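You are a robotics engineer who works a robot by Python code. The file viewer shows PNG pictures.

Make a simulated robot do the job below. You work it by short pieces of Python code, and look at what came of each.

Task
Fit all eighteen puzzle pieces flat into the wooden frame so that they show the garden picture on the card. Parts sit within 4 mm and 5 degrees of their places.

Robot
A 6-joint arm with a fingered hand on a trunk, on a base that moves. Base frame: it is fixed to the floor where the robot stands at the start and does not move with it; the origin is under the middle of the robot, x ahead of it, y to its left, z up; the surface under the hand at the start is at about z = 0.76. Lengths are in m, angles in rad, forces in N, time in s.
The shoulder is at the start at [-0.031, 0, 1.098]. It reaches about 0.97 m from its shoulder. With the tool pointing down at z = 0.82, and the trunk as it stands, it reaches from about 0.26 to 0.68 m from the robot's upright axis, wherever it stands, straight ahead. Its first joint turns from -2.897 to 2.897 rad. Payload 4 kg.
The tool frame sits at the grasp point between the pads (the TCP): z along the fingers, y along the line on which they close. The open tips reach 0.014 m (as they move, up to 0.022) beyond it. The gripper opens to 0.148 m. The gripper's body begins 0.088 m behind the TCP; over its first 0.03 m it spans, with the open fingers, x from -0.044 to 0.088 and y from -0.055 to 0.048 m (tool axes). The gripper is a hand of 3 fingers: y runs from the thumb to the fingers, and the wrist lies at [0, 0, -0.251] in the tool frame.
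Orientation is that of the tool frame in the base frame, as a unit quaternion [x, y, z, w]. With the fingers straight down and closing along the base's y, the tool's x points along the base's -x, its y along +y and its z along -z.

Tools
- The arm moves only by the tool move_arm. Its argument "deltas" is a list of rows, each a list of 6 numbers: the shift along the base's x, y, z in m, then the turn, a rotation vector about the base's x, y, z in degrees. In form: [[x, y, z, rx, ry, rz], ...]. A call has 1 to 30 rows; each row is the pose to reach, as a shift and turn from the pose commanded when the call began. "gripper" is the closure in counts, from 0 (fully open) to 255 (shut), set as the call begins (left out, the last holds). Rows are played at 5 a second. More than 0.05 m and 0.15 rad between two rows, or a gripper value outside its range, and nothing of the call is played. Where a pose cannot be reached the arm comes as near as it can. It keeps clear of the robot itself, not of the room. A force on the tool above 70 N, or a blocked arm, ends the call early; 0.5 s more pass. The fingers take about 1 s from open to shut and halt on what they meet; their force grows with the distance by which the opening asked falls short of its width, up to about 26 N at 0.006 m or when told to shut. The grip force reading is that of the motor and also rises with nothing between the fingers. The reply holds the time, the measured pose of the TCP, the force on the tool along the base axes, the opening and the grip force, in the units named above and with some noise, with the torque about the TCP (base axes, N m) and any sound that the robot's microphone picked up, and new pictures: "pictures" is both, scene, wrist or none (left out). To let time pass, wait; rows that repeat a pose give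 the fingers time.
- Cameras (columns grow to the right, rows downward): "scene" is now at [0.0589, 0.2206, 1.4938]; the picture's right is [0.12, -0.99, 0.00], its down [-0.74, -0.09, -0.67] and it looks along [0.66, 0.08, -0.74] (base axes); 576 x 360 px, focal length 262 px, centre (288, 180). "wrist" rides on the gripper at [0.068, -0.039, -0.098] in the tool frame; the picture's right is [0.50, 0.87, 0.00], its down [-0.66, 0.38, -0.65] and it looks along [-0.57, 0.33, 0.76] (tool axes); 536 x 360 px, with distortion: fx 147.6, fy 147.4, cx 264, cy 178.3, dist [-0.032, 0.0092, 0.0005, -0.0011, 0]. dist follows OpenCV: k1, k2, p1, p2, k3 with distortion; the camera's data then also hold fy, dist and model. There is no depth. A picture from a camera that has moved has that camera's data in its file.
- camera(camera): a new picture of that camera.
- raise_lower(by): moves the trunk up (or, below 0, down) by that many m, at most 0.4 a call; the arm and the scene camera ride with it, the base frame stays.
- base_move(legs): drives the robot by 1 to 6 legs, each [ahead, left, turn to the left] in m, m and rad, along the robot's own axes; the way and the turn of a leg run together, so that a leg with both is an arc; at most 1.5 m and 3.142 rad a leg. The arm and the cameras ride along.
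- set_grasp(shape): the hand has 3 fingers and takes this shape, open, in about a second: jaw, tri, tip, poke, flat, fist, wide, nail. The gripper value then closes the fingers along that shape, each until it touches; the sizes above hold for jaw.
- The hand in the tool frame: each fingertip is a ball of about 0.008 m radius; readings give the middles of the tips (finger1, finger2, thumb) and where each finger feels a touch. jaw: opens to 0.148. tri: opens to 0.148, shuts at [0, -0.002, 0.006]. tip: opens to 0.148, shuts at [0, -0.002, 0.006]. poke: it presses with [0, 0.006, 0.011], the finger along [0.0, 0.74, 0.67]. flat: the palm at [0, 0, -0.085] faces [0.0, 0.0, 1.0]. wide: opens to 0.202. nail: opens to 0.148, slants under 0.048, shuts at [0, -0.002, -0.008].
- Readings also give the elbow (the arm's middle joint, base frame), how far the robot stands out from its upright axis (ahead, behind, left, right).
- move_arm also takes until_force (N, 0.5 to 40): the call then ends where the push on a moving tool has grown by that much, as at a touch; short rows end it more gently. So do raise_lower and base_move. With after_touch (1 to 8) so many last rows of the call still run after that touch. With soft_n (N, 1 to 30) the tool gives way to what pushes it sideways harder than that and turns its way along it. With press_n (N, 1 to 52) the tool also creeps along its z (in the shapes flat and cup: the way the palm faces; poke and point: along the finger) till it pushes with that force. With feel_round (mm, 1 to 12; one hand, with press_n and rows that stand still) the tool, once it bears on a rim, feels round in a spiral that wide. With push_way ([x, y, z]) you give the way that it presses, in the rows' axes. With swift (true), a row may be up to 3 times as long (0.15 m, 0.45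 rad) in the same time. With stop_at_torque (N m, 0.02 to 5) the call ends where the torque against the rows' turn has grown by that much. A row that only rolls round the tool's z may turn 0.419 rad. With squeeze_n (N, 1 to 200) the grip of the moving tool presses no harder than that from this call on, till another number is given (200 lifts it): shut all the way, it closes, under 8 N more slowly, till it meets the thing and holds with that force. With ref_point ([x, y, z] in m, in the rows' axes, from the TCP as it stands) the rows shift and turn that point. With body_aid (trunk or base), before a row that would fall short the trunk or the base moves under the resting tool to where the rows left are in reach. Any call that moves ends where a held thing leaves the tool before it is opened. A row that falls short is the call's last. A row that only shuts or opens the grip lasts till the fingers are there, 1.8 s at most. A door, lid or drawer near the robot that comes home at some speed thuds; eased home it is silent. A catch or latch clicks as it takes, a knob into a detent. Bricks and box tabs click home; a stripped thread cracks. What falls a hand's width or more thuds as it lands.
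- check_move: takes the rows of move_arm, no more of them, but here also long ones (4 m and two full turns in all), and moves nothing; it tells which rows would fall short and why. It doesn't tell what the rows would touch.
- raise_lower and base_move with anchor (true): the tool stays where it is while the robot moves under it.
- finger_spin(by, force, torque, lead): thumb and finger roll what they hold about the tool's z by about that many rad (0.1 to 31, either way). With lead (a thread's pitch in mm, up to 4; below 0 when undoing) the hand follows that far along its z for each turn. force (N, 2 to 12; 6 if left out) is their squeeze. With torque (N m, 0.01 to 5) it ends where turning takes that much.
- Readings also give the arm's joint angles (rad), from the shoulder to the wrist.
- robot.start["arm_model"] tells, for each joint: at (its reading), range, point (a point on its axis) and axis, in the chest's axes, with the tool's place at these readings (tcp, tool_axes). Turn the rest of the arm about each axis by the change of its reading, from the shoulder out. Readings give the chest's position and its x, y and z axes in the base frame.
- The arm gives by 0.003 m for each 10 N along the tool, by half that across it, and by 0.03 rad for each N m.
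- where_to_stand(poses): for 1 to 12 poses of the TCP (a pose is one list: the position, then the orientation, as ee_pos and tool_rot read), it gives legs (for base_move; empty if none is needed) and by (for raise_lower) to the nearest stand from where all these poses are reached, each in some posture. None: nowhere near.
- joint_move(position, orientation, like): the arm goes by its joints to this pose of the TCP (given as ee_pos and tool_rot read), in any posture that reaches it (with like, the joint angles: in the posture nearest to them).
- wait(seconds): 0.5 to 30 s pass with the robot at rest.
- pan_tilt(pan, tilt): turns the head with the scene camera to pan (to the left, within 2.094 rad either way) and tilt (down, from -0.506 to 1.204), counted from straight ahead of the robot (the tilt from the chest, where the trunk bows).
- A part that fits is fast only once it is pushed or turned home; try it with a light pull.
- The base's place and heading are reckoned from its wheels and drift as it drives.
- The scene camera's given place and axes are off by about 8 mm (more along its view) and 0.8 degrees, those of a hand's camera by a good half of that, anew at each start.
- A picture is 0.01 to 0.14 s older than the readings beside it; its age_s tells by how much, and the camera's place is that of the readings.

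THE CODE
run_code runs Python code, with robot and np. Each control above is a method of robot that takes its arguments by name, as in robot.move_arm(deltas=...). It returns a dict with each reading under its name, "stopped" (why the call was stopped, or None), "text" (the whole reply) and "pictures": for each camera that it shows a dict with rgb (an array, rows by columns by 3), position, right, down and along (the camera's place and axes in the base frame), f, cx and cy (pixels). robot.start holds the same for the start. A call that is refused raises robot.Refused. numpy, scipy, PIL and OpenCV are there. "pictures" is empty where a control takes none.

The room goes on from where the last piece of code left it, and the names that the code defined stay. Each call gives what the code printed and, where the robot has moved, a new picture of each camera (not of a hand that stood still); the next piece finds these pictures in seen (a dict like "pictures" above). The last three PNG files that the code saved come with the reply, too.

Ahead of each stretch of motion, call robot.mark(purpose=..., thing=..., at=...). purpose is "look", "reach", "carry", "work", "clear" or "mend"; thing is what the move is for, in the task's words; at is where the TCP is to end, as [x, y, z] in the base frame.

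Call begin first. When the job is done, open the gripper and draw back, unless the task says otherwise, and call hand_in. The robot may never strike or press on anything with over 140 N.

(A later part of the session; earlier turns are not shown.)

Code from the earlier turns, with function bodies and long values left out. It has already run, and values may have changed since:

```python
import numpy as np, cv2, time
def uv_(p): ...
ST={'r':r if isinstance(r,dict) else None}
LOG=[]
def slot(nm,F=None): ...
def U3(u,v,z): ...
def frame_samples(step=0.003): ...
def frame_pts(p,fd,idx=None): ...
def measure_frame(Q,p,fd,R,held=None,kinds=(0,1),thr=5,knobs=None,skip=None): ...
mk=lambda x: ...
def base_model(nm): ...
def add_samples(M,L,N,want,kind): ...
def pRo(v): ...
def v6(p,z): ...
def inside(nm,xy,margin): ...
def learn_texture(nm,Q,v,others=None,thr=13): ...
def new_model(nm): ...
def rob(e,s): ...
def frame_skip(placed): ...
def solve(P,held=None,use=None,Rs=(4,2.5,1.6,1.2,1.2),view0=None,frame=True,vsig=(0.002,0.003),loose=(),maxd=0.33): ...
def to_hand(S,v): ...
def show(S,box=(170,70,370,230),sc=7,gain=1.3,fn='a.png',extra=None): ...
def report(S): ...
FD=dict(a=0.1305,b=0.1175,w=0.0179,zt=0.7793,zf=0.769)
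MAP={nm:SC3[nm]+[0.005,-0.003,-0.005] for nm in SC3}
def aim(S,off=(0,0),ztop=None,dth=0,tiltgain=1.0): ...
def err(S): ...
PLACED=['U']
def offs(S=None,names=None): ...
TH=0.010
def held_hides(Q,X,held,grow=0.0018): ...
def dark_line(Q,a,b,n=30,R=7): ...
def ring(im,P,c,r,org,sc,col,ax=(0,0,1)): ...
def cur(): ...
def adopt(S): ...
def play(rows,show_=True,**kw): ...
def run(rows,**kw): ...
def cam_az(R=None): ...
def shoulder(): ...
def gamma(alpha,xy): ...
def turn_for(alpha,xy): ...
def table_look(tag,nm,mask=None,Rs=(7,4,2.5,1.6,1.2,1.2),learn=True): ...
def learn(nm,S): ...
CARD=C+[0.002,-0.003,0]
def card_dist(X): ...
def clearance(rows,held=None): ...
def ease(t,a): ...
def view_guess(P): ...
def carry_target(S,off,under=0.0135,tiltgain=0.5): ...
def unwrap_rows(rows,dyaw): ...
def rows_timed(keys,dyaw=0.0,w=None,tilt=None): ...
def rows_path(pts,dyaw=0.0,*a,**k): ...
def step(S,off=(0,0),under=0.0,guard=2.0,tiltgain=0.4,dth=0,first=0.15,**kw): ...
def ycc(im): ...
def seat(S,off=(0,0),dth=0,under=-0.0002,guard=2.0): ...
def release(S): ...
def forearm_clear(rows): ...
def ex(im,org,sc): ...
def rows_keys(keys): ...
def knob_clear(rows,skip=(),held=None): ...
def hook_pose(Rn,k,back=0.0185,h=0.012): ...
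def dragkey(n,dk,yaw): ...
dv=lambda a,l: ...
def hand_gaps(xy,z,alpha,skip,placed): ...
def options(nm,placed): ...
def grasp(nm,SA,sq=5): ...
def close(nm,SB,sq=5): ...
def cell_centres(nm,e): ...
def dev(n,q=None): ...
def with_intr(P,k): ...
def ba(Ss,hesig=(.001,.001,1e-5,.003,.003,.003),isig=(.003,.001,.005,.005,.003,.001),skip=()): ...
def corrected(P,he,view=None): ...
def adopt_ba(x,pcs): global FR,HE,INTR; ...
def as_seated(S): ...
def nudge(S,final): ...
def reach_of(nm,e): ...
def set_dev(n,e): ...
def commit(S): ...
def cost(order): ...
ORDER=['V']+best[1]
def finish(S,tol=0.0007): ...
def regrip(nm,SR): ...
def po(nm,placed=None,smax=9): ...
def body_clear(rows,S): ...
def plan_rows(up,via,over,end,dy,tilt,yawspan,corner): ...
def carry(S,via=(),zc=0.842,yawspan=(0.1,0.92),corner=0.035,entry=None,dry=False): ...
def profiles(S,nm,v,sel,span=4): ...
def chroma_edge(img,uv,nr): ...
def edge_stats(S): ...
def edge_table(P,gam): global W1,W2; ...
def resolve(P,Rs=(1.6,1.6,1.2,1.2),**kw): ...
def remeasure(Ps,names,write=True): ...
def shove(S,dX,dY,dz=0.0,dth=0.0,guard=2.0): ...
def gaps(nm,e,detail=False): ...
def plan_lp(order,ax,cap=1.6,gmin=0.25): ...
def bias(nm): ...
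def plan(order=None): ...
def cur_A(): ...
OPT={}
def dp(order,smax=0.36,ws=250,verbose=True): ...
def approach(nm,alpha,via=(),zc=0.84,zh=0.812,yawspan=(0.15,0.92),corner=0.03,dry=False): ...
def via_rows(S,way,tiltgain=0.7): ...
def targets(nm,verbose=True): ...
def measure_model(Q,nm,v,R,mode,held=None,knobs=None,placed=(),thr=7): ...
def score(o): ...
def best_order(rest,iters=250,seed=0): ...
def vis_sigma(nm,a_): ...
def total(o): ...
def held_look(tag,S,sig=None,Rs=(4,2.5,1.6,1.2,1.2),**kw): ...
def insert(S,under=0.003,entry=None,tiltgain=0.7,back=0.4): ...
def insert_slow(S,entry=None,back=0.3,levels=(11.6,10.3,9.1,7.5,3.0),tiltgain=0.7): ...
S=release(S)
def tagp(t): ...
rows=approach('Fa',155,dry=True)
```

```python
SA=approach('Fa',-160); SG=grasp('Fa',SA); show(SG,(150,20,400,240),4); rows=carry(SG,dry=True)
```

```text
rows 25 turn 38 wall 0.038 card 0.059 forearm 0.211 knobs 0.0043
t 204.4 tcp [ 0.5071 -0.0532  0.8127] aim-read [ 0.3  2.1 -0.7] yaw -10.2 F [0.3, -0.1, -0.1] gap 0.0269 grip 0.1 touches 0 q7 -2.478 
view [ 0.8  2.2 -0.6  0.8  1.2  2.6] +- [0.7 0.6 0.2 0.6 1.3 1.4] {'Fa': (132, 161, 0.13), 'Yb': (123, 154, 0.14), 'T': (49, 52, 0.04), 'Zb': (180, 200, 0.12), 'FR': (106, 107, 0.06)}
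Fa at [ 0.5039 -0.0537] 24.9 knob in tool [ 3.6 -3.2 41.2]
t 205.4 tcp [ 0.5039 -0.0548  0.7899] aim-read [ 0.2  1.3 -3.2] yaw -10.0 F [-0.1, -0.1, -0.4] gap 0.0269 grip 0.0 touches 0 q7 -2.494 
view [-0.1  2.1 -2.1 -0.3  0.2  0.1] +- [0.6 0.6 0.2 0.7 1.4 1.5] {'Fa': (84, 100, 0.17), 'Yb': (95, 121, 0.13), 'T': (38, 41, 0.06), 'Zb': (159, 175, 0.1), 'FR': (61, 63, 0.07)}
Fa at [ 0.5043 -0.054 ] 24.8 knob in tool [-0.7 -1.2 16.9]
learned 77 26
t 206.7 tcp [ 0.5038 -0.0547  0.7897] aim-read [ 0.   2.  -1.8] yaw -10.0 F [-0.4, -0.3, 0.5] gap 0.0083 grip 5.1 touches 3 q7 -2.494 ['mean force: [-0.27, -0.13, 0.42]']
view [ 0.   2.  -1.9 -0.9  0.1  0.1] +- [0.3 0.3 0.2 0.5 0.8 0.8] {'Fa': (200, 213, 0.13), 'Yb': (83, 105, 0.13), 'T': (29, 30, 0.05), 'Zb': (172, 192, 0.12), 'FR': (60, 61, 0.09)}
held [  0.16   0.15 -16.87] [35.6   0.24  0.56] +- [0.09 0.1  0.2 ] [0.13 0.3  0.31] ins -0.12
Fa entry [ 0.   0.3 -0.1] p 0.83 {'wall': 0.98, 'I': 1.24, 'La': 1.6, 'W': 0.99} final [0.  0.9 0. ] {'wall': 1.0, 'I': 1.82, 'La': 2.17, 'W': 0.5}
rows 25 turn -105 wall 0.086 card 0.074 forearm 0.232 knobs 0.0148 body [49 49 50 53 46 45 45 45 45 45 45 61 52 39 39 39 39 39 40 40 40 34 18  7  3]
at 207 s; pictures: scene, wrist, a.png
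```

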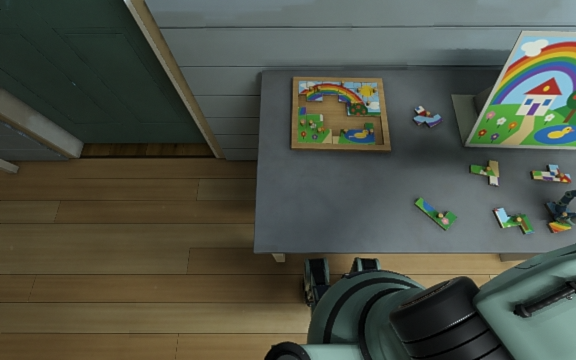

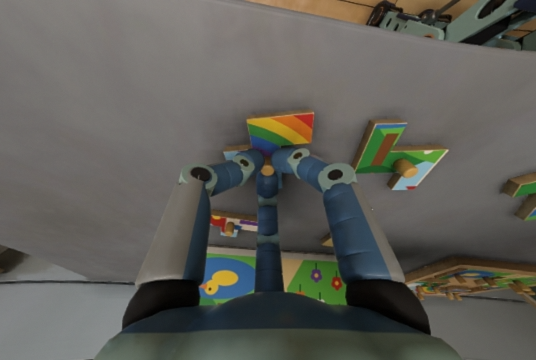

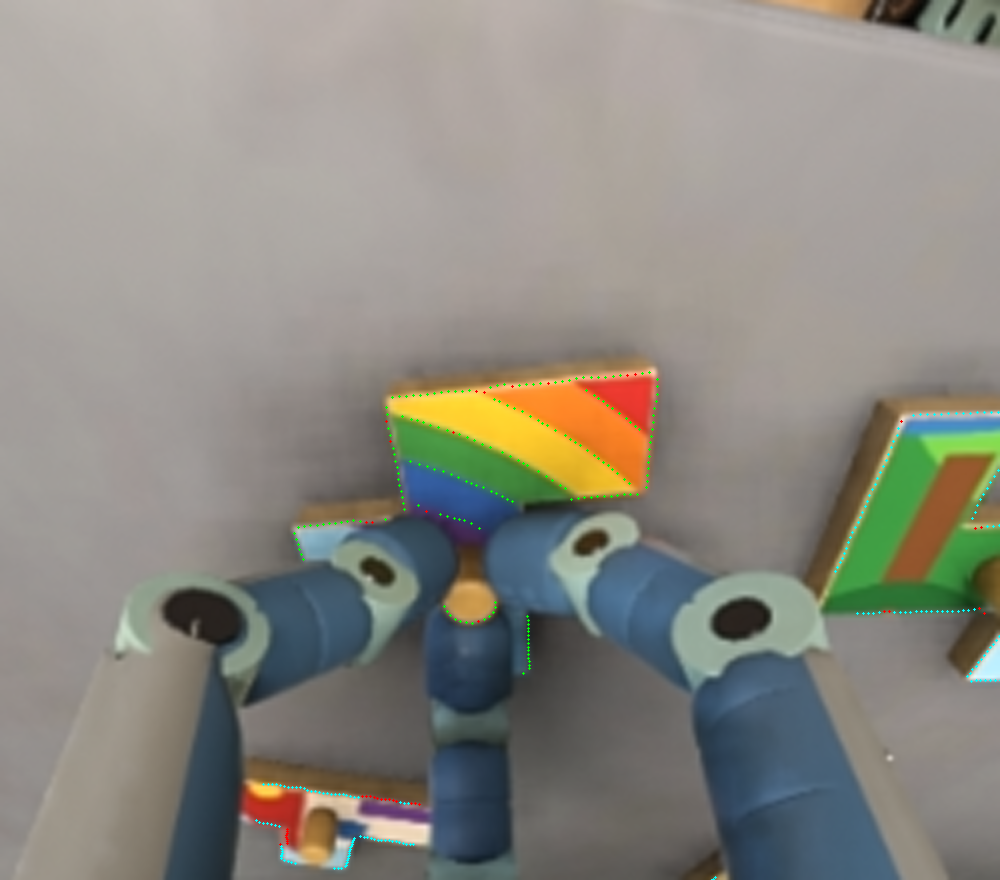

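```python
KEEP={n:MAP[n].copy() for n in PLACED}
S=carry(SG); show(S,(150,20,400,240),4)
```

```text
Fa entry [ 0.   0.3 -0.1] p 0.83 {'wall': 0.98, 'I': 1.24, 'La': 1.6, 'W': 0.99} final [0.  0.9 0. ] {'wall': 1.0, 'I': 1.82, 'La': 2.17, 'W': 0.5}
rows 25 turn -105 wall 0.086 card 0.074 forearm 0.232 knobs 0.0148 body [49 49 50 53 46 45 45 45 45 45 45 61 52 39 39 39 39 39 40 40 40 34 18  7  3]
t 212.0 tcp [0.7229 0.6735 0.8099] aim-read [ 0.6  0.6 -0.7] yaw -115.6 F [0.8, -0.7, 0.7] gap 0.01 grip 4.6 touches 3 q7 0.909 
view [ 0.4  0.2 -1.3  2.   2.1  2.3] +- [0.2 0.  0.1 0.5 0.9 0.5] {'Fa': (160, 187, 0.09), 'I': (88, 98, 0.15), 'W': (34, 37, 0.09), 'Na': (79, 90, 0.09), 'Ya': (10, 10, 0.07), 'X': (54, 62, 0.13), 'Za': (105, 110, 0.11), 'La': (19, 21, 0.06), 'Pb': (17, 20, 0.06), 'V': (37, 80, 0.76), 'Nb': (50, 50, 0.08), 'U': (67, 100, 0.28), 'FR': (229, 238, 0.07)}
held [  0.46  -0.01 -16.35] [34.19 -0.64  0.69] +- [0.11 0.11 0.24] [0.15 0.4  0.42] ins 0.00
Fa off its place: X 0.49 Y -0.27 mm, turn -1.53 deg, underside 13.45 mm over the floor, tilt 0.82 0.41 deg
arm error [ 0.37 -0.33] -0.57
  U X 1.06 Y 0.14 turn 0.11 ((67, 100, 0.28), array([0.21, 0.33, 0.34]))
  X X 0.36 Y -0.41 turn 0.21 ((54, 62, 0.13), array([0.27, 0.34, 0.33]))
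  Pb X -0.07 Y -0.32 turn -0.78 ((17, 20, 0.06), array([0.22, 0.23, 0.39]))
  V X -0.11 Y -0.72 turn 0.21 ((37, 80, 0.76), array([0.24, 0.35, 0.38]))
  I X -1.01 Y -0.12 turn 0.22 ((88, 98, 0.15), array([0.14, 0.09, 0.1 ]))
  Ya X -0.05 Y 0.64 turn 0.38 ((10, 10, 0.07), array([0.27, 0.48, 0.4 ]))
  La X -0.21 Y -0.36 turn -0.06 ((19, 21, 0.06), array([0.23, 0.28, 0.34]))
  Na X 1.08 Y 1.01 turn -0.28 ((79, 90, 0.09), array([0.14, 0.27, 0.16]))
  Za X 0.58 Y -0.06 turn 0.15 ((105, 110, 0.11), array([0.15, 0.22, 0.22]))
  Nb X 0.69 Y -0.27 turn 0.28 ((50, 50, 0.08), array([0.22, 0.49, 0.27]))
  W X -0.02 Y 0.68 turn -0.35 ((34, 37, 0.09), array([0.16, 0.19, 0.3 ]))
gaps now {'wall': 1.14, 'I': 1.1, 'La': 0.71, 'W': -0.52}
at 212 s; pictures: scene, wrist, a.png
```

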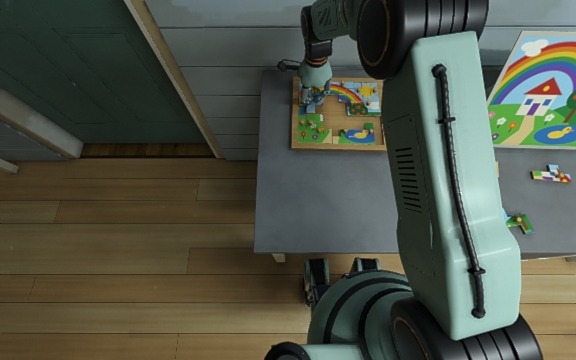

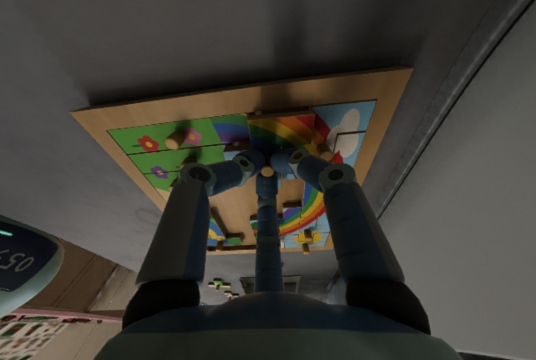

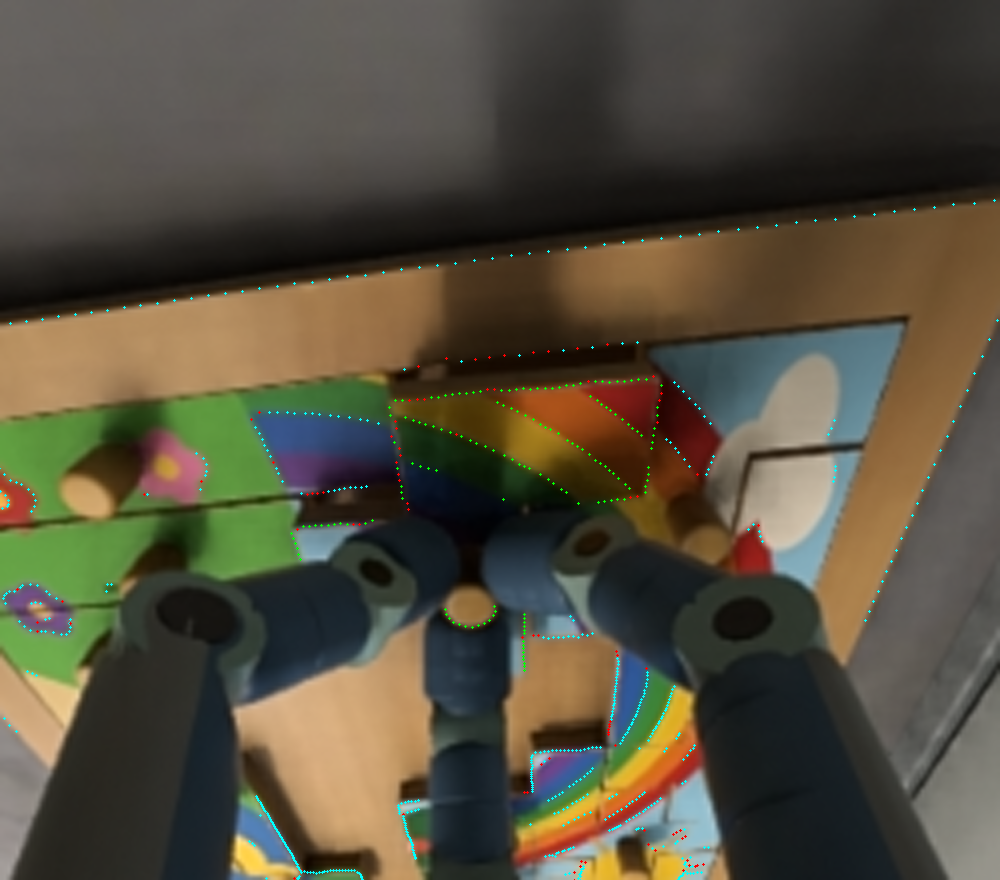

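```python
print({n:(dev(n)*[1e3,1e3,57.3]).round(2).tolist() for n in ('I','W','La')})
S=insert_slow(S); show(S,(170,60,370,240),5,gain=1.8)
```

```text
{'I': [-0.99, -0.06, 0.16], 'W': [0.09, 0.63, -0.31], 'La': [-0.27, -0.3, -0.12]}
Fa entry [ 0.   0.2 -0.1] p 0.82 {'wall': 0.98, 'I': 1.24, 'La': 1.5, 'W': 0.85} final [0.  0.9 0. ] {'wall': 1.0, 'I': 1.92, 'La': 2.17, 'W': 0.52}
cmd [  0.21   0.61 -10.45] [-0.57 -0.29  1.43]
t 213.5 tcp [0.7237 0.6734 0.798 ] aim-read [-0.2  0.9  0.2] yaw -114.3 F [0.0, -0.2, -0.3] gap 0.01 grip 5.4 touches 3 q7 0.908 
view [ 0.   0.3 -0.6  0.7  1.3  0.2] +- [0.1 0.  0.1 0.5 0.8 0.4] {'Fa': (146, 183, 0.11), 'I': (81, 98, 0.12), 'W': (50, 55, 0.11), 'Na': (97, 104, 0.08), 'Ya': (11, 11, 0.06), 'X': (50, 67, 0.17), 'Za': (108, 120, 0.12), 'Pa': (15, 15, 0.06), 'La': (20, 21, 0.1), 'Pb': (17, 19, 0.05), 'V': (43, 75, 0.31), 'Nb': (37, 37, 0.05), 'U': (70, 101, 0.28), 'FR': (236, 241, 0.07)}
held [  0.39  -0.06 -16.25] [34.75 -1.03  0.62] +- [0.11 0.16 0.26] [0.21 0.5  0.43] ins 0.09
Fa off its place: X 0.70 Y 0.16 mm, turn 0.27 deg, underside 2.32 mm over the floor, tilt 0.10 0.54 deg
arm error [0.62 0.08] -0.78
gaps now {'wall': 1.52, 'I': 1.21, 'La': 1.37, 'W': 0.45}
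at 214 s; pictures: scene, wrist, a.png
```

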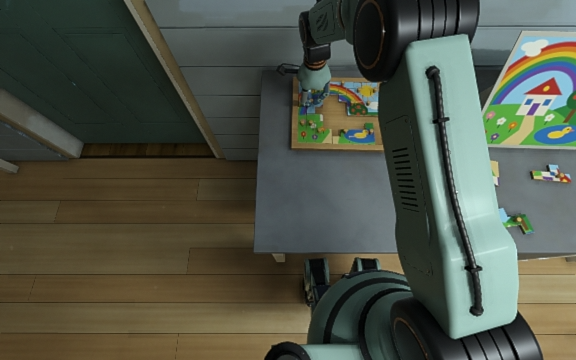

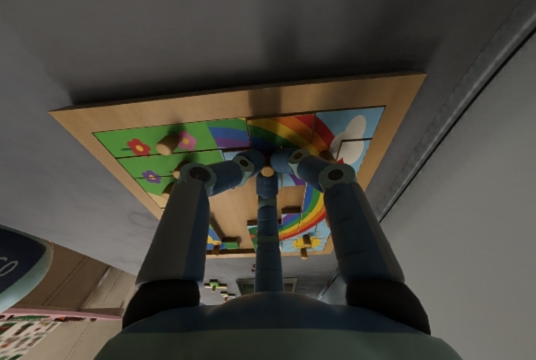

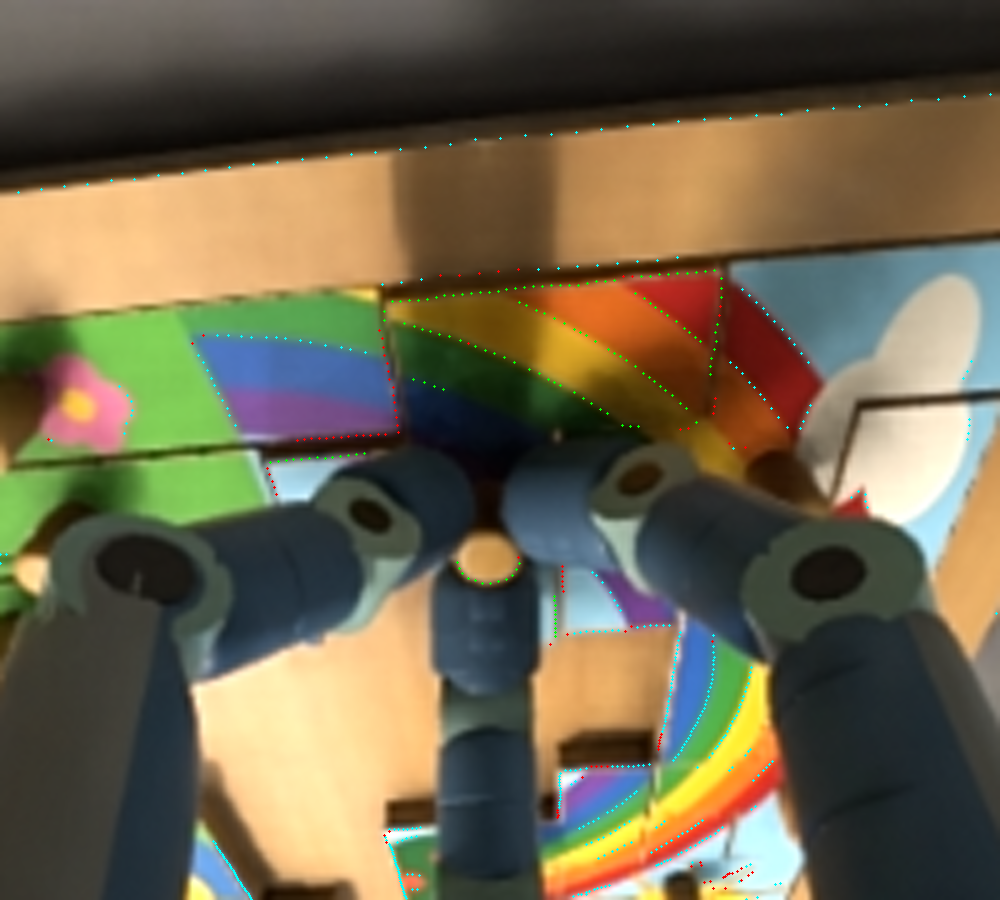

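```python
def finish(S,tol=0.0009,final=None):
    nm=S['hname']
    if final is None: entry,final=targets(nm)
    r=seat(S,final[:2],final[2],under=-0.0001); S=held_look(nm+'3',S); S['under']=S['hw'][2]-TH-FD['zf']
    if S['under']>0.0014: print('NOT SEATED'); return S,False
    S=as_seated(S); commit(S); miss=reach_of(nm,S['err']-final); print('miss %.2f'%(miss*1e3))
    if miss>tol: S=nudge(S,final); print('miss %.2f'%(reach_of(nm,S['err']-final)*1e3))
    return S,True
S,ok=finish(S,tol=0.0011,final=np.array([-0.0004,0.001,0])); show(S,(170,60,370,240),5,gain=1.8)
```

```text
cmd [ 0.63  1.23 -2.42] [ 0.    0.   -0.27]
t 214.4 tcp [0.7239 0.6744 0.7964] aim-read [ 0.4  0.5 -1.5] yaw -114.4 F [0.8, -1.6, 0.2] gap 0.01 grip 5.1 touches 3 q7 0.911 
view [ 0.2  1.1 -0.8  1.5  0.5  2.1] +- [0.1 0.  0.1 0.5 0.8 0.5] {'Fa': (124, 185, 0.22), 'I': (81, 85, 0.07), 'W': (55, 56, 0.07), 'Na': (95, 102, 0.07), 'Ya': (12, 12, 0.07), 'X': (53, 67, 0.15), 'Za': (108, 117, 0.08), 'Pa': (16, 20, 0.11), 'La': (19, 21, 0.09), 'Pb': (17, 19, 0.08), 'V': (38, 74, 0.4), 'Nb': (38, 38, 0.04), 'U': (65, 98, 0.26), 'FR': (224, 224, 0.07)}
held [  0.54   0.17 -16.22] [34.71 -1.12  0.52] +- [0.11 0.14 0.25] [0.2  0.43 0.44] ins 0.08
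Fa off its place: X -0.84 Y 1.07 mm, turn 0.22 deg, underside 0.62 mm over the floor, tilt 0.07 0.61 deg
arm error [-0.69 -0.05] 0.68
Fa off its place: X -0.59 Y 1.23 mm, turn 0.45 deg, underside 0.01 mm over the floor, tilt 0.00 0.00 deg
(73, 75, 0.07) {'wall': 0.1, 'I': 1.76, 'La': 2.4, 'W': 0.02}
miss 0.62
at 214 s; pictures: scene, wrist, a.png
```

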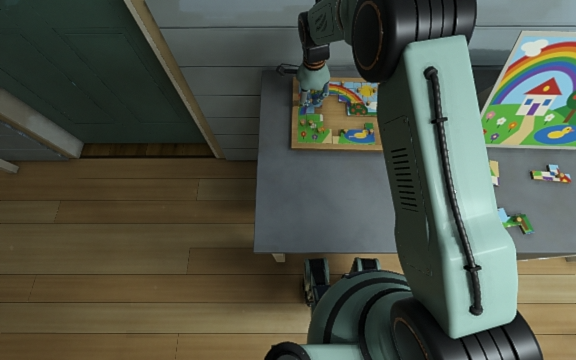

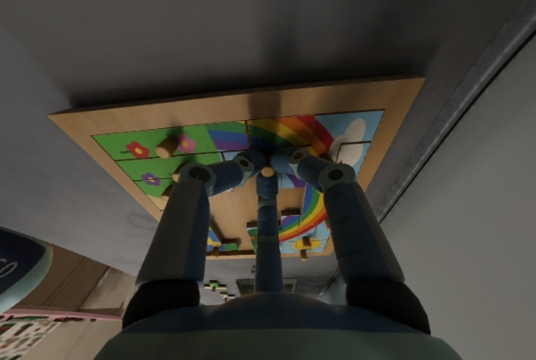

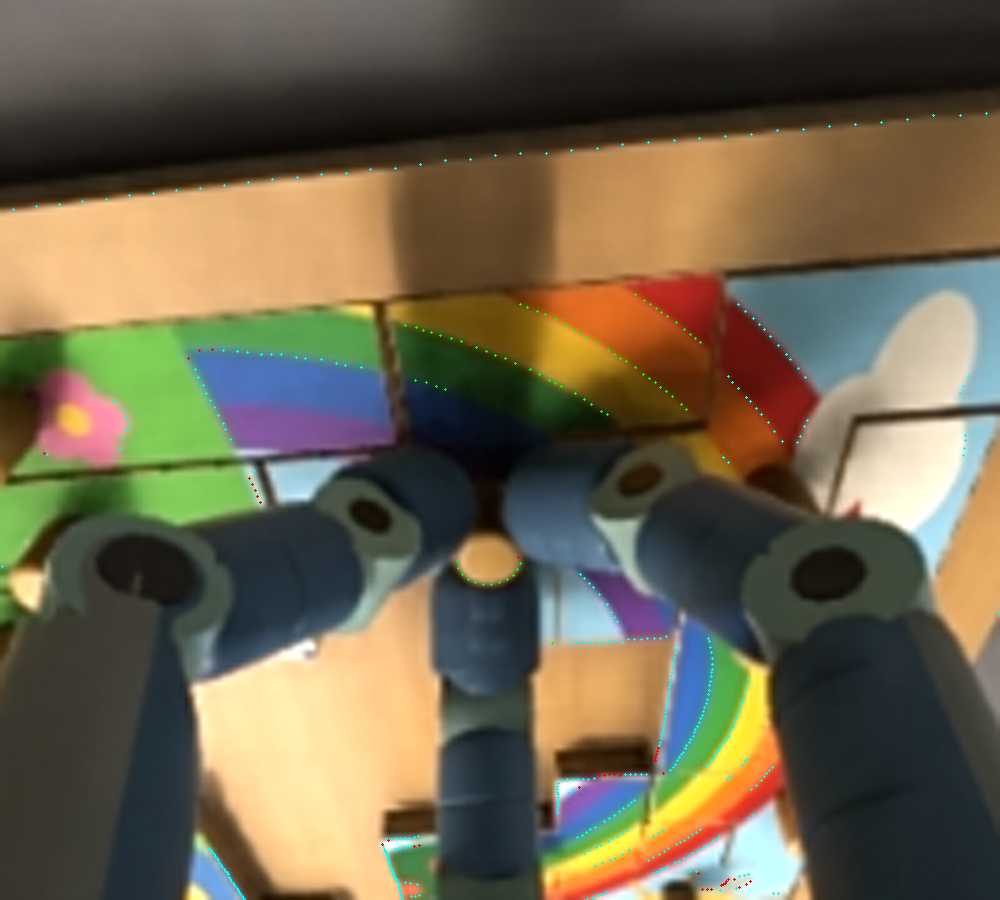

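```python
S=release(S); print({n:(dev(n)*[1e3,1e3,57.3]).round(2).tolist() for n in PLACED}); print(cur_A()); plan(); OPT.clear(); dp([n for n in ORDER if n not in PLACED]); po('Yb',smax=0.33)
```

```text
t 215.6 tcp [0.7239 0.6747 0.7964] aim-read [ 0.2  0.9 -0.8] yaw -114.4 F [0.2, 0.0, -0.4] gap 0.0248 grip 0.1 touches 0 q7 0.911 ['mean force: [0.13, -0.22, -0.13]']
view [ 0.2  1.2 -0.9  1.5  0.5  2.2] +- [0.1 0.  0.1 0.5 0.7 0.4] {'I': (81, 85, 0.11), 'W': (51, 51, 0.07), 'Na': (101, 109, 0.07), 'Ya': (25, 25, 0.05), 'X': (54, 66, 0.19), 'Za': (97, 105, 0.08), 'Pa': (17, 22, 0.05), 'Fa': (82, 84, 0.06), 'La': (30, 33, 0.08), 'V': (36, 82, 0.46), 'Nb': (63, 63, 0.09), 'U': (70, 99, 0.25), 'FR': (226, 226, 0.07)}
  U X 1.21 Y -0.05 turn 0.15 ((70, 99, 0.25), array([0.22, 0.32, 0.34]))
  X X 0.42 Y -0.40 turn 0.23 ((54, 66, 0.19), array([0.31, 0.38, 0.35]))
  V X 0.11 Y -0.72 turn 0.23 ((36, 82, 0.46), array([0.25, 0.37, 0.38]))
  I X -1.08 Y -0.30 turn 0.35 ((81, 85, 0.11), array([0.14, 0.09, 0.1 ]))
  Ya X -0.07 Y 0.68 turn 0.35 ((25, 25, 0.05), array([0.19, 0.46, 0.36]))
  La X -0.31 Y -0.52 turn -0.07 ((30, 33, 0.08), array([0.21, 0.15, 0.21]))
  Pa X 0.55 Y 0.25 turn -0.02 ((17, 22, 0.05), array([0.22, 0.49, 0.39]))
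  Na X 1.31 Y 0.92 turn -0.32 ((101, 109, 0.07), array([0.16, 0.33, 0.18]))
  Za X 0.46 Y 0.09 turn -0.11 ((97, 105, 0.08), array([0.14, 0.21, 0.21]))
  Nb X 0.74 Y -0.39 turn 0.38 ((63, 63, 0.09), array([0.19, 0.48, 0.23]))
  W X 0.20 Y 0.70 turn -0.01 ((51, 51, 0.07), array([0.15, 0.16, 0.24]))
  Fa X -0.88 Y 0.97 turn 0.30 ((82, 84, 0.06), array([0.24, 0.14, 0.38]))
{'U': [0.98, 0.0, 0.19], 'X': [0.5, -0.55, 0.33], 'Pb': [-0.18, -0.31, -0.8], 'V': [-0.05, -0.88, 0.1], 'I': [-1.08, -0.28, 0.32], 'Ya': [-0.1, 0.45, 0.4], 'La': [-0.28, -0.37, -0.1], 'Pa': [0.55, 0.0, 0.0], 'Na': [1.18, 0.91, -0.28], 'Za': [0.62, -0.32, -0.2], 'Nb': [0.61, -0.74, 0.15], 'W': [0.21, 0.69, -0.04], 'Fa': [-0.76, 1.08, 0.36]}
95.7641386776082
cost -46.39
Yb  final -0.18 -1.06 room 1.60 1.60
Fb  final -0.54  0.43 room 1.21 1.37
T   final -0.54 -0.74 room 1.40 1.58
Lb  final -0.00 -0.00 room 1.02 1.00
Zb  final -0.00 -0.00 room 1.25 1.21
Yb  al   90  turn in    -6 carry    95  A2  185 sig 0.23 knob 0.026 wall 0.111
Fb  al  135  turn in   -50 carry   149  A2  284 sig 0.33 knob 0.009 wall 0.092
T   al -115  turn in   -39 carry  -169  A2   76 sig 0.26 knob 0.007 wall 0.164
Lb  al   10  turn in   -66 carry   135  A2  145 sig 0.30 knob 0.017 wall 0.180
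Zb  al  150  turn in     5 carry   -12  A2  138 sig 0.29 knob 0.014 wall 0.152
{'al': -80.0, 'A1': -80.0, 'A2': 15.433, 'sig': 0.293, 'knob': 0.008, 'wall': 0.074}
{'al': -75.0, 'A1': -75.0, 'A2': 20.433, 'sig': 0.292, 'knob': 0.008, 'wall': 0.075}
{'al': -70.0, 'A1': -70.0, 'A2': 25.433, 'sig': 0.299, 'knob': 0.009, 'wall': 0.076}
{'al': -65.0, 'A1': -65.0, 'A2': 30.433, 'sig': 0.303, 'knob': 0.011, 'wall': 0.078}
{'al': -60.0, 'A1': -60.0, 'A2': 35.433, 'sig': 0.299, 'knob': 0.013, 'wall': 0.081}
{'al': -55.0, 'A1': -55.0, 'A2': 40.433, 'sig': 0.299, 'knob': 0.016, 'wall': 0.084}
{'al': -50.0, 'A1': -50.0, 'A2': 45.433, 'sig': 0.313, 'knob': 0.018, 'wall': 0.088}
{'al': -45.0, 'A1': -45.0, 'A2': 50.433, 'sig': 0.311, 'knob': 0.021, 'wall': 0.092}
{'al': -40.0, 'A1': -40.0, 'A2': 55.433, 'sig': 0.321, 'knob': 0.024, 'wall': 0.097}
{'al': 25.0, 'A1': 25.0, 'A2': 120.433, 'sig': 0.318, 'knob': 0.01, 'wall': 0.123}
{'al': 30.0, 'A1': 30.0, 'A2': 125.433, 'sig': 0.291, 'knob': 0.009, 'wall': 0.123}
{'al': 35.0, 'A1': 35.0, 'A2': 130.433, 'sig': 0.276, 'knob': 0.008, 'wall': 0.123}
{'al': 40.0, 'A1': 40.0, 'A2': 135.433, 'sig': 0.263, 'knob': 0.008, 'wall': 0.123}
{'al': 45.0, 'A1': 45.0, 'A2': 140.433, 'sig': 0.256, 'knob': 0.008, 'wall': 0.123}
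{'al': 50.0, 'A1': 50.0, 'A2': 145.433, 'sig': 0.254, 'knob': 0.009, 'wall': 0.123}
{'al': 55.0, 'A1': 55.0, 'A2': 150.433, 'sig': 0.263, 'knob': 0.011, 'wall': 0.123}
{'al': 60.0, 'A1': 60.0, 'A2': 155.433, 'sig': 0.236, 'knob': 0.013, 'wall': 0.121}
{'al': 65.0, 'A1': 65.0, 'A2': 160.433, 'sig': 0.236, 'knob': 0.016, 'wall': 0.118}
{'al': 70.0, 'A1': 70.0, 'A2': 165.433, 'sig': 0.236, 'knob': 0.018, 'wall': 0.116}
{'al': 75.0, 'A1': 75.0, 'A2': 170.433, 'sig': 0.239, 'knob': 0.021, 'wall': 0.114}
{'al': 80.0, 'A1': 80.0, 'A2': 175.433, 'sig': 0.239, 'knob': 0.024, 'wall': 0.113}
{'al': 85.0, 'A1': 85.0, 'A2': 180.433, 'sig': 0.235, 'knob': 0.027, 'wall': 0.111}
{'al': 90.0, 'A1': 90.0, 'A2': 185.433, 'sig': 0.234, 'knob': 0.026, 'wall': 0.111}
{'al': 95.0, 'A1': 95.0, 'A2': 190.433, 'sig': 0.255, 'knob': 0.024, 'wall': 0.11}
{'al': 100.0, 'A1': 100.0, 'A2': 195.433, 'sig': 0.259, 'knob': 0.023, 'wall': 0.11}
{'al': 105.0, 'A1': 105.0, 'A2': 200.433, 'sig': 0.274, 'knob': 0.022, 'wall': 0.111}
at 216 s; pictures: scene, wrist
```

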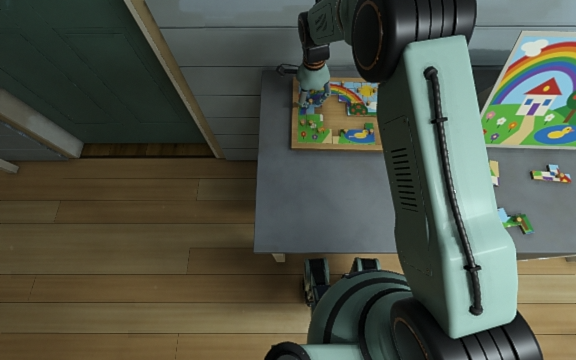

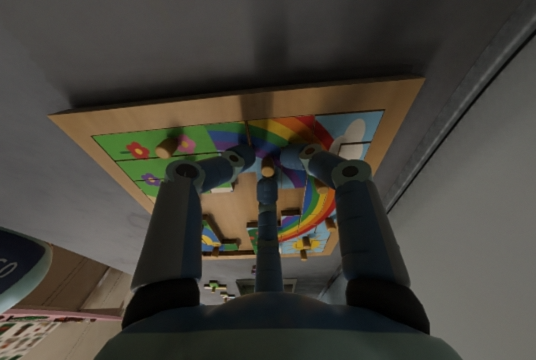

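```python
for via in ((),[U3(0.24,0.08,0.84)],[U3(0.22,0.06,0.84)]):
    rows=approach('Yb',88,via=via,corner=0.035,dry=True); w,c=clearance(rows); print((c*1e3).round().astype(int)); 
print(robot.check_move(deltas=rows)['text']); print(CARD, uv_(np.array(CARD)))
```

```text
rows 24 turn -8 wall 0.086 card 0.019 forearm 0.170 knobs 0.0045
[409 408 404 381 349 309 266 223 181 140 101  68  49  36  19  28  40  52  63  72  78  76  71  69]
rows 25 turn -8 wall 0.086 card 0.069 forearm 0.233 knobs 0.0045
[409 408 405 386 357 321 282 244 208 174 145 122 111 104  92  79  79  80  81  82  82  81  76  71  69]
rows 25 turn -8 wall 0.086 card 0.069 forearm 0.233 knobs 0.0045
[409 408 405 385 356 321 282 244 208 175 146 125 115 110 100  94  91  89  87  86  84  82  76  71  69]
every row is in reach
fingertips at the last pose, as now bent (base frame): [[0.64, -0.056, 0.807], [0.62, -0.086, 0.807], [0.604, -0.055, 0.807]]
[[ 0.82275923  0.21644336  1.03200075]
 [ 0.88554207 -0.11778253  1.03200075]
 [ 0.73585359 -0.14590084  0.763     ]
 [ 0.67307076  0.18832505  0.763     ]] [[ 0.4804141   0.03106444]
 [ 0.46849468 -0.30888946]
 [ 0.31624083 -0.30355115]
 [ 0.32816025  0.03640275]]
at 216 s; pictures: scene, wrist
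```

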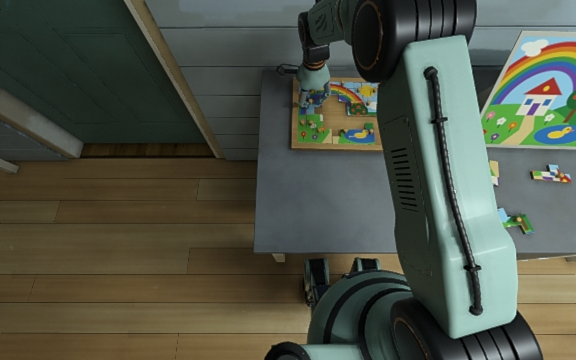

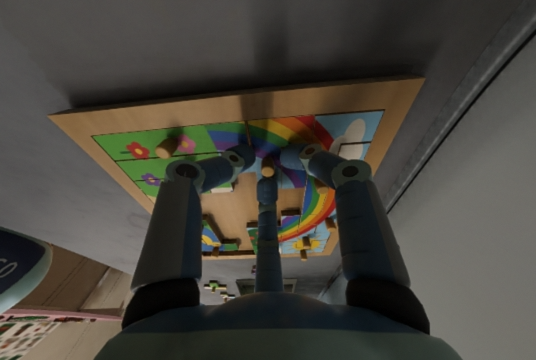

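```python
VIA=[U3(0.255,0.07,0.84)]
SA=approach('Yb',88,via=VIA,corner=0.035); SG=grasp('Yb',SA); show(SG,(150,20,400,240),4); rows=carry(SG,via=[U3(0.255,0.07,0.843)],dry=True)
```

```text
rows 25 turn -8 wall 0.086 card 0.067 forearm 0.221 knobs 0.0045
t 220.8 tcp [ 0.6218 -0.065   0.8134] aim-read [-0.6  1.  -1.4] yaw -122.0 F [-0.9, -0.3, -0.7] gap 0.0245 grip 0.1 touches 0 q7 -0.326 
view [ 0.3  0.2 -0.5 -1.5  0.5 -0.4] +- [1.  0.9 0.3 2.7 2.4 2.7] {'Yb': (122, 154, 0.17), 'Zb': (39, 42, 0.05), 'FR': (0, 0, 0)}
Yb at [ 0.6221 -0.0643] -175.1 knob in tool [ 0.6 -0.2 42. ]
t 221.9 tcp [ 0.6224 -0.0655  0.7851] aim-read [-0.2  0.9  1.6] yaw -122.0 F [-0.1, 0.3, -1.2] gap 0.0245 grip 0.1 touches 0 q7 -0.333 
view [-0.2  0.4  0.1 -0.6 -0.1 -0.7] +- [1.2 1.1 0.4 2.9 3.  2.8] {'Yb': (89, 105, 0.15), 'FR': (0, 0, 0)}
Yb at [ 0.6222 -0.0643] -174.8 knob in tool [ 0.6 -0.4 14.3]
learned 65 28
t 223.1 tcp [ 0.6224 -0.0655  0.7852] aim-read [-0.2  0.4 -0. ] yaw -122.0 F [-0.2, 1.0, -0.7] gap 0.0069 grip 4.8 touches 3 q7 -0.335 ['mean force: [-0.03, -0.04, 0.2]']
view [-0.2  0.4 -0.  -0.4  0.  -0.8] +- [0.4 0.4 0.4 1.  1.  1. ] {'Yb': (180, 188, 0.12), 'FR': (0, 0, 0)}
held [ -0.57   1.97 -14.34] [-52.6   -0.05  -0.28] +- [0.1  0.08 0.19] [0.1  0.28 0.29] ins -0.05
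Yb entry [1.2 0.3 0. ] p 0.99 {'Pb': 1.79, 'La': 1.7, 'W': 2.0, 'Fa': 1.86} final [-0.2 -1.   0. ] {'Pb': 0.43, 'La': 0.4, 'W': 2.66, 'Fa': 1.31}
rows 23 turn 95 wall 0.111 card 0.056 forearm 0.221 knobs 0.0159 body [96 96 97 90 65 47 47 47 47 48 51 79 55 41 41 42 42 42 42 36 19  7  4]
at 223 s; pictures: scene, wrist, a.png
```

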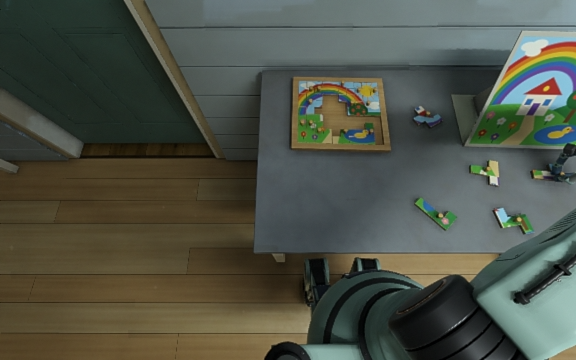

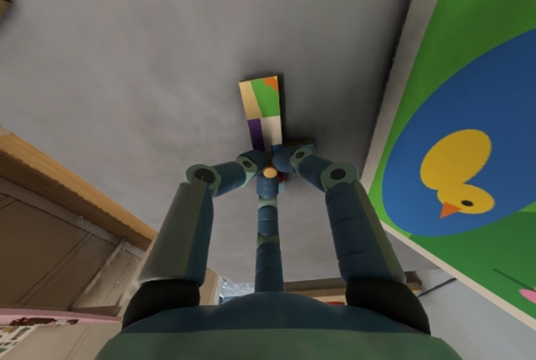

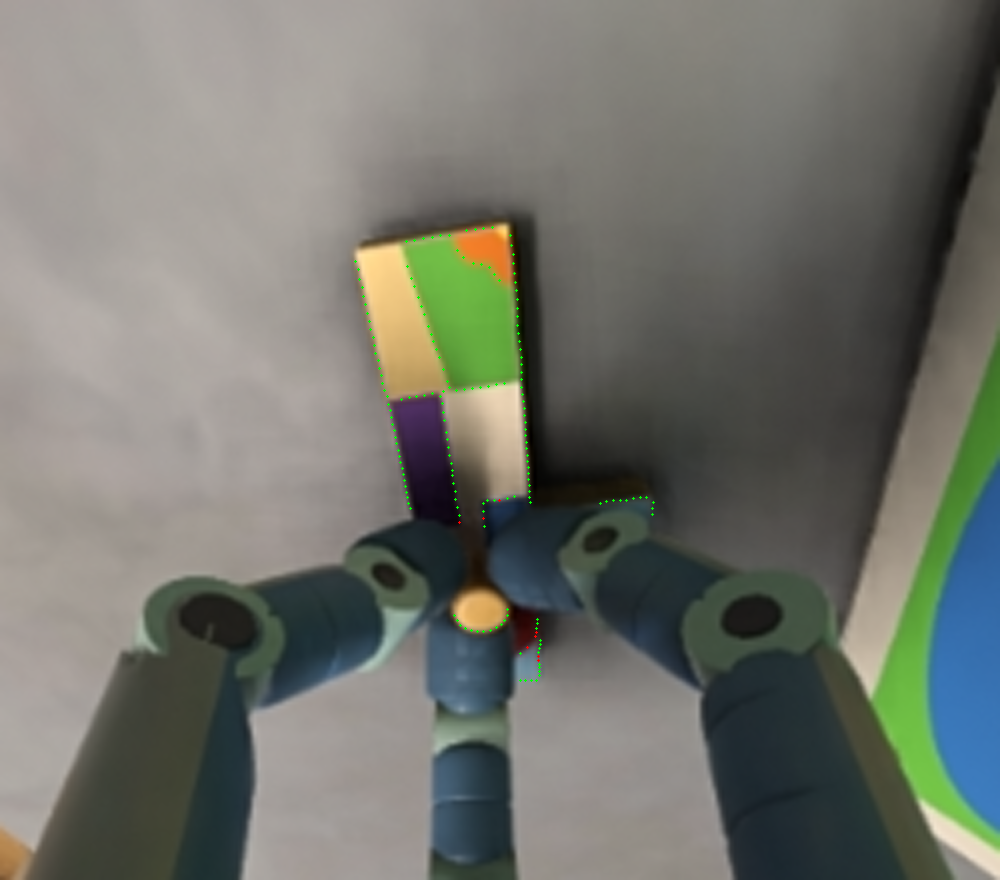

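```python
print(ST['r']['touch'],ST['r']['fingertips'])
for t in ('Fac','Wc','Zac','Lac'): print(t,tagp(t)['state']['touch'],tagp(t)['state']['fingertips'])
show(SG,(220,120,320,210),10,gain=1.8)
```

```text
[[0.0056, 0.0044, 0.0061], [-0.0053, 0.0039, 0.0054], [0.0014, -0.004, 0.0061]] [[0.0122, 0.0073, 0.0062], [-0.0095, 0.0061, 0.0058], [0.0002, -0.01, 0.0057]]
Fac [[0.005, 0.0029, 0.006], [-0.0049, 0.0028, 0.0059], [0.0001, -0.0055, 0.0063]] [[0.0104, 0.0064, 0.0052], [-0.0103, 0.0056, 0.0072], [0.0002, -0.0119, 0.0062]]
Wc [[0.004, 0.0029, 0.0063], [-0.006, 0.0033, 0.0058], [0.0002, -0.0065, 0.0058]] [[0.0087, 0.0048, 0.0062], [-0.0107, 0.0066, 0.0055], [0.0002, -0.0121, 0.0059]]
Zac [[0.006, 0.0041, 0.0056], [-0.0048, 0.0034, 0.0061], [0.0002, -0.0042, 0.0062]] [[0.0114, 0.0059, 0.0058], [-0.0103, 0.0056, 0.0058], [0.0007, -0.011, 0.0058]]
Lac [[0.0058, 0.0032, 0.0065], [-0.0044, 0.0031, 0.0057], [0.0007, -0.006, 0.0064]] [[0.011, 0.0074, 0.0052], [-0.0098, 0.0063, 0.0058], [0.0001, -0.0122, 0.0058]]
at 223 s; pictures: a.png
```

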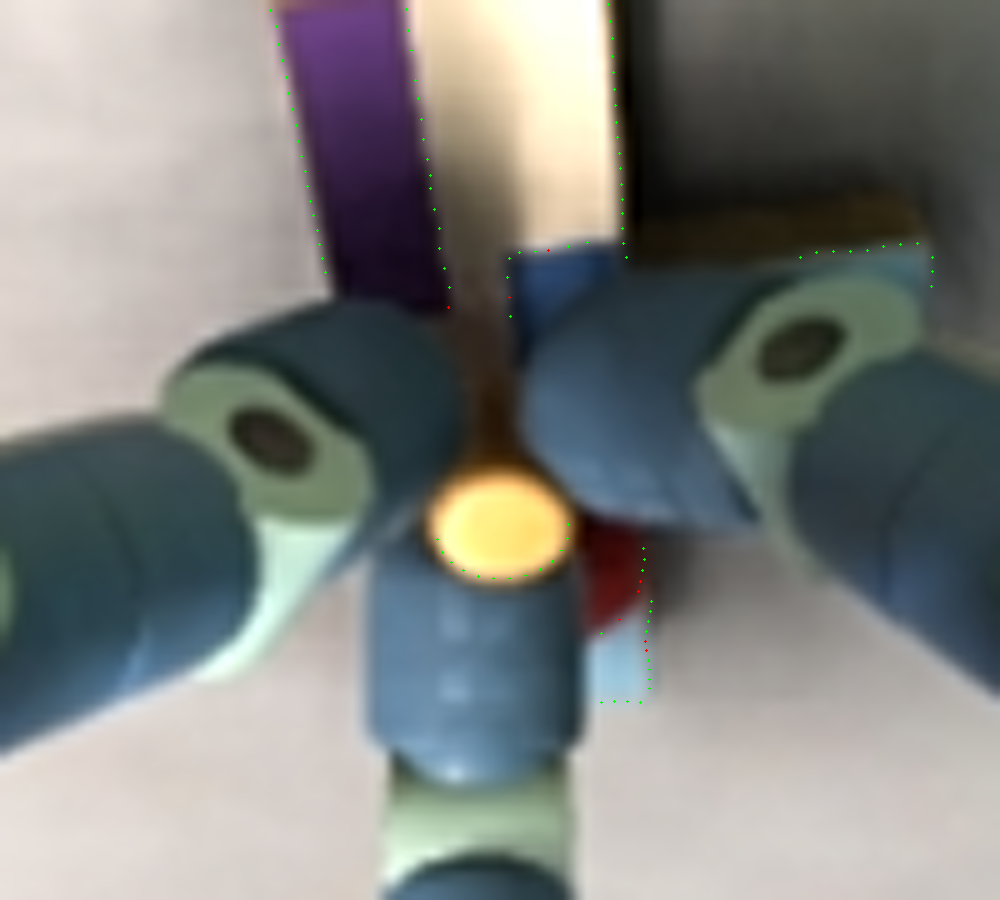

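```python
S=carry(SG,via=[U3(0.25,0.07,0.843)]); show(S,(150,20,400,240),4)
```

```text
Yb entry [1.2 0.3 0. ] p 0.99 {'Pb': 1.79, 'La': 1.7, 'W': 2.0, 'Fa': 1.86} final [-0.2 -1.   0. ] {'Pb': 0.43, 'La': 0.4, 'W': 2.66, 'Fa': 1.31}
rows 23 turn 95 wall 0.111 card 0.056 forearm 0.221 knobs 0.0159 body [96 96 97 90 64 47 47 47 47 48 50 79 56 41 41 42 42 42 42 36 19  7  4]
t 228.0 tcp [0.7056 0.6144 0.8071] aim-read [ 1.4  0.4 -0.4] yaw -27.2 F [-0.9, -0.3, 0.5] gap 0.0075 grip 4.9 touches 3 q7 -0.723 
view [ 0.4  1.  -0.4  0.5  0.   0.2] +- [0.2 0.2 0.1 0.8 0.7 0.9] {'Yb': (161, 192, 0.18), 'I': (51, 59, 0.16), 'W': (31, 34, 0.09), 'Na': (48, 68, 0.19), 'Ya': (30, 31, 0.08), 'X': (21, 21, 0.1), 'Za': (86, 100, 0.1), 'Pa': (67, 73, 0.08), 'Fa': (11, 12, 0.08), 'La': (27, 32, 0.15), 'Pb': (40, 46, 0.14), 'V': (98, 113, 0.19), 'Nb': (84, 95, 0.1), 'FR': (151, 151, 0.05)}
held [ -0.74   2.7  -14.44] [-50.81  -0.03  -0.41] +- [0.13 0.1  0.23] [0.12 0.36 0.36] ins 0.00
Yb off its place: X -0.18 Y -0.30 mm, turn 1.77 deg, underside 13.42 mm over the floor, tilt -0.18 -0.25 deg
arm error [-0.73 -0.94] 0.02
  X X 0.46 Y -0.67 turn 0.39 ((21, 21, 0.1), array([0.33, 0.44, 0.38]))
  Pb X -0.20 Y -0.34 turn -0.75 ((40, 46, 0.14), array([0.19, 0.16, 0.26]))
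  V X 0.02 Y -1.29 turn -0.15 ((98, 113, 0.19), array([0.19, 0.12, 0.12]))
  I X -1.27 Y -0.20 turn 0.34 ((51, 59, 0.16), array([0.19, 0.11, 0.12]))
  Ya X -0.20 Y 0.46 turn 0.27 ((30, 31, 0.08), array([0.25, 0.44, 0.31]))
  La X -0.41 Y -0.43 turn -0.17 ((27, 32, 0.15), array([0.2 , 0.16, 0.31]))
  Pa X 0.41 Y -0.08 turn 0.04 ((67, 73, 0.08), array([0.19, 0.19, 0.24]))
  Na X 1.08 Y 1.03 turn -0.28 ((48, 68, 0.19), array([0.25, 0.38, 0.3 ]))
  Za X 0.53 Y -0.44 turn -0.10 ((86, 100, 0.1), array([0.17, 0.17, 0.15]))
  Nb X 0.61 Y -0.73 turn 0.13 ((84, 95, 0.1), array([0.17, 0.16, 0.11]))
  W X 0.08 Y 0.85 turn -0.11 ((31, 34, 0.09), array([0.28, 0.25, 0.36]))
  Fa X -1.02 Y 1.18 turn 0.30 ((11, 12, 0.08), array([0.49, 0.23, 0.39]))
gaps now {'Pb': 0.8, 'La': -0.07, 'W': 1.56, 'Fa': 0.46}
at 228 s; pictures: scene, wrist, a.png
```

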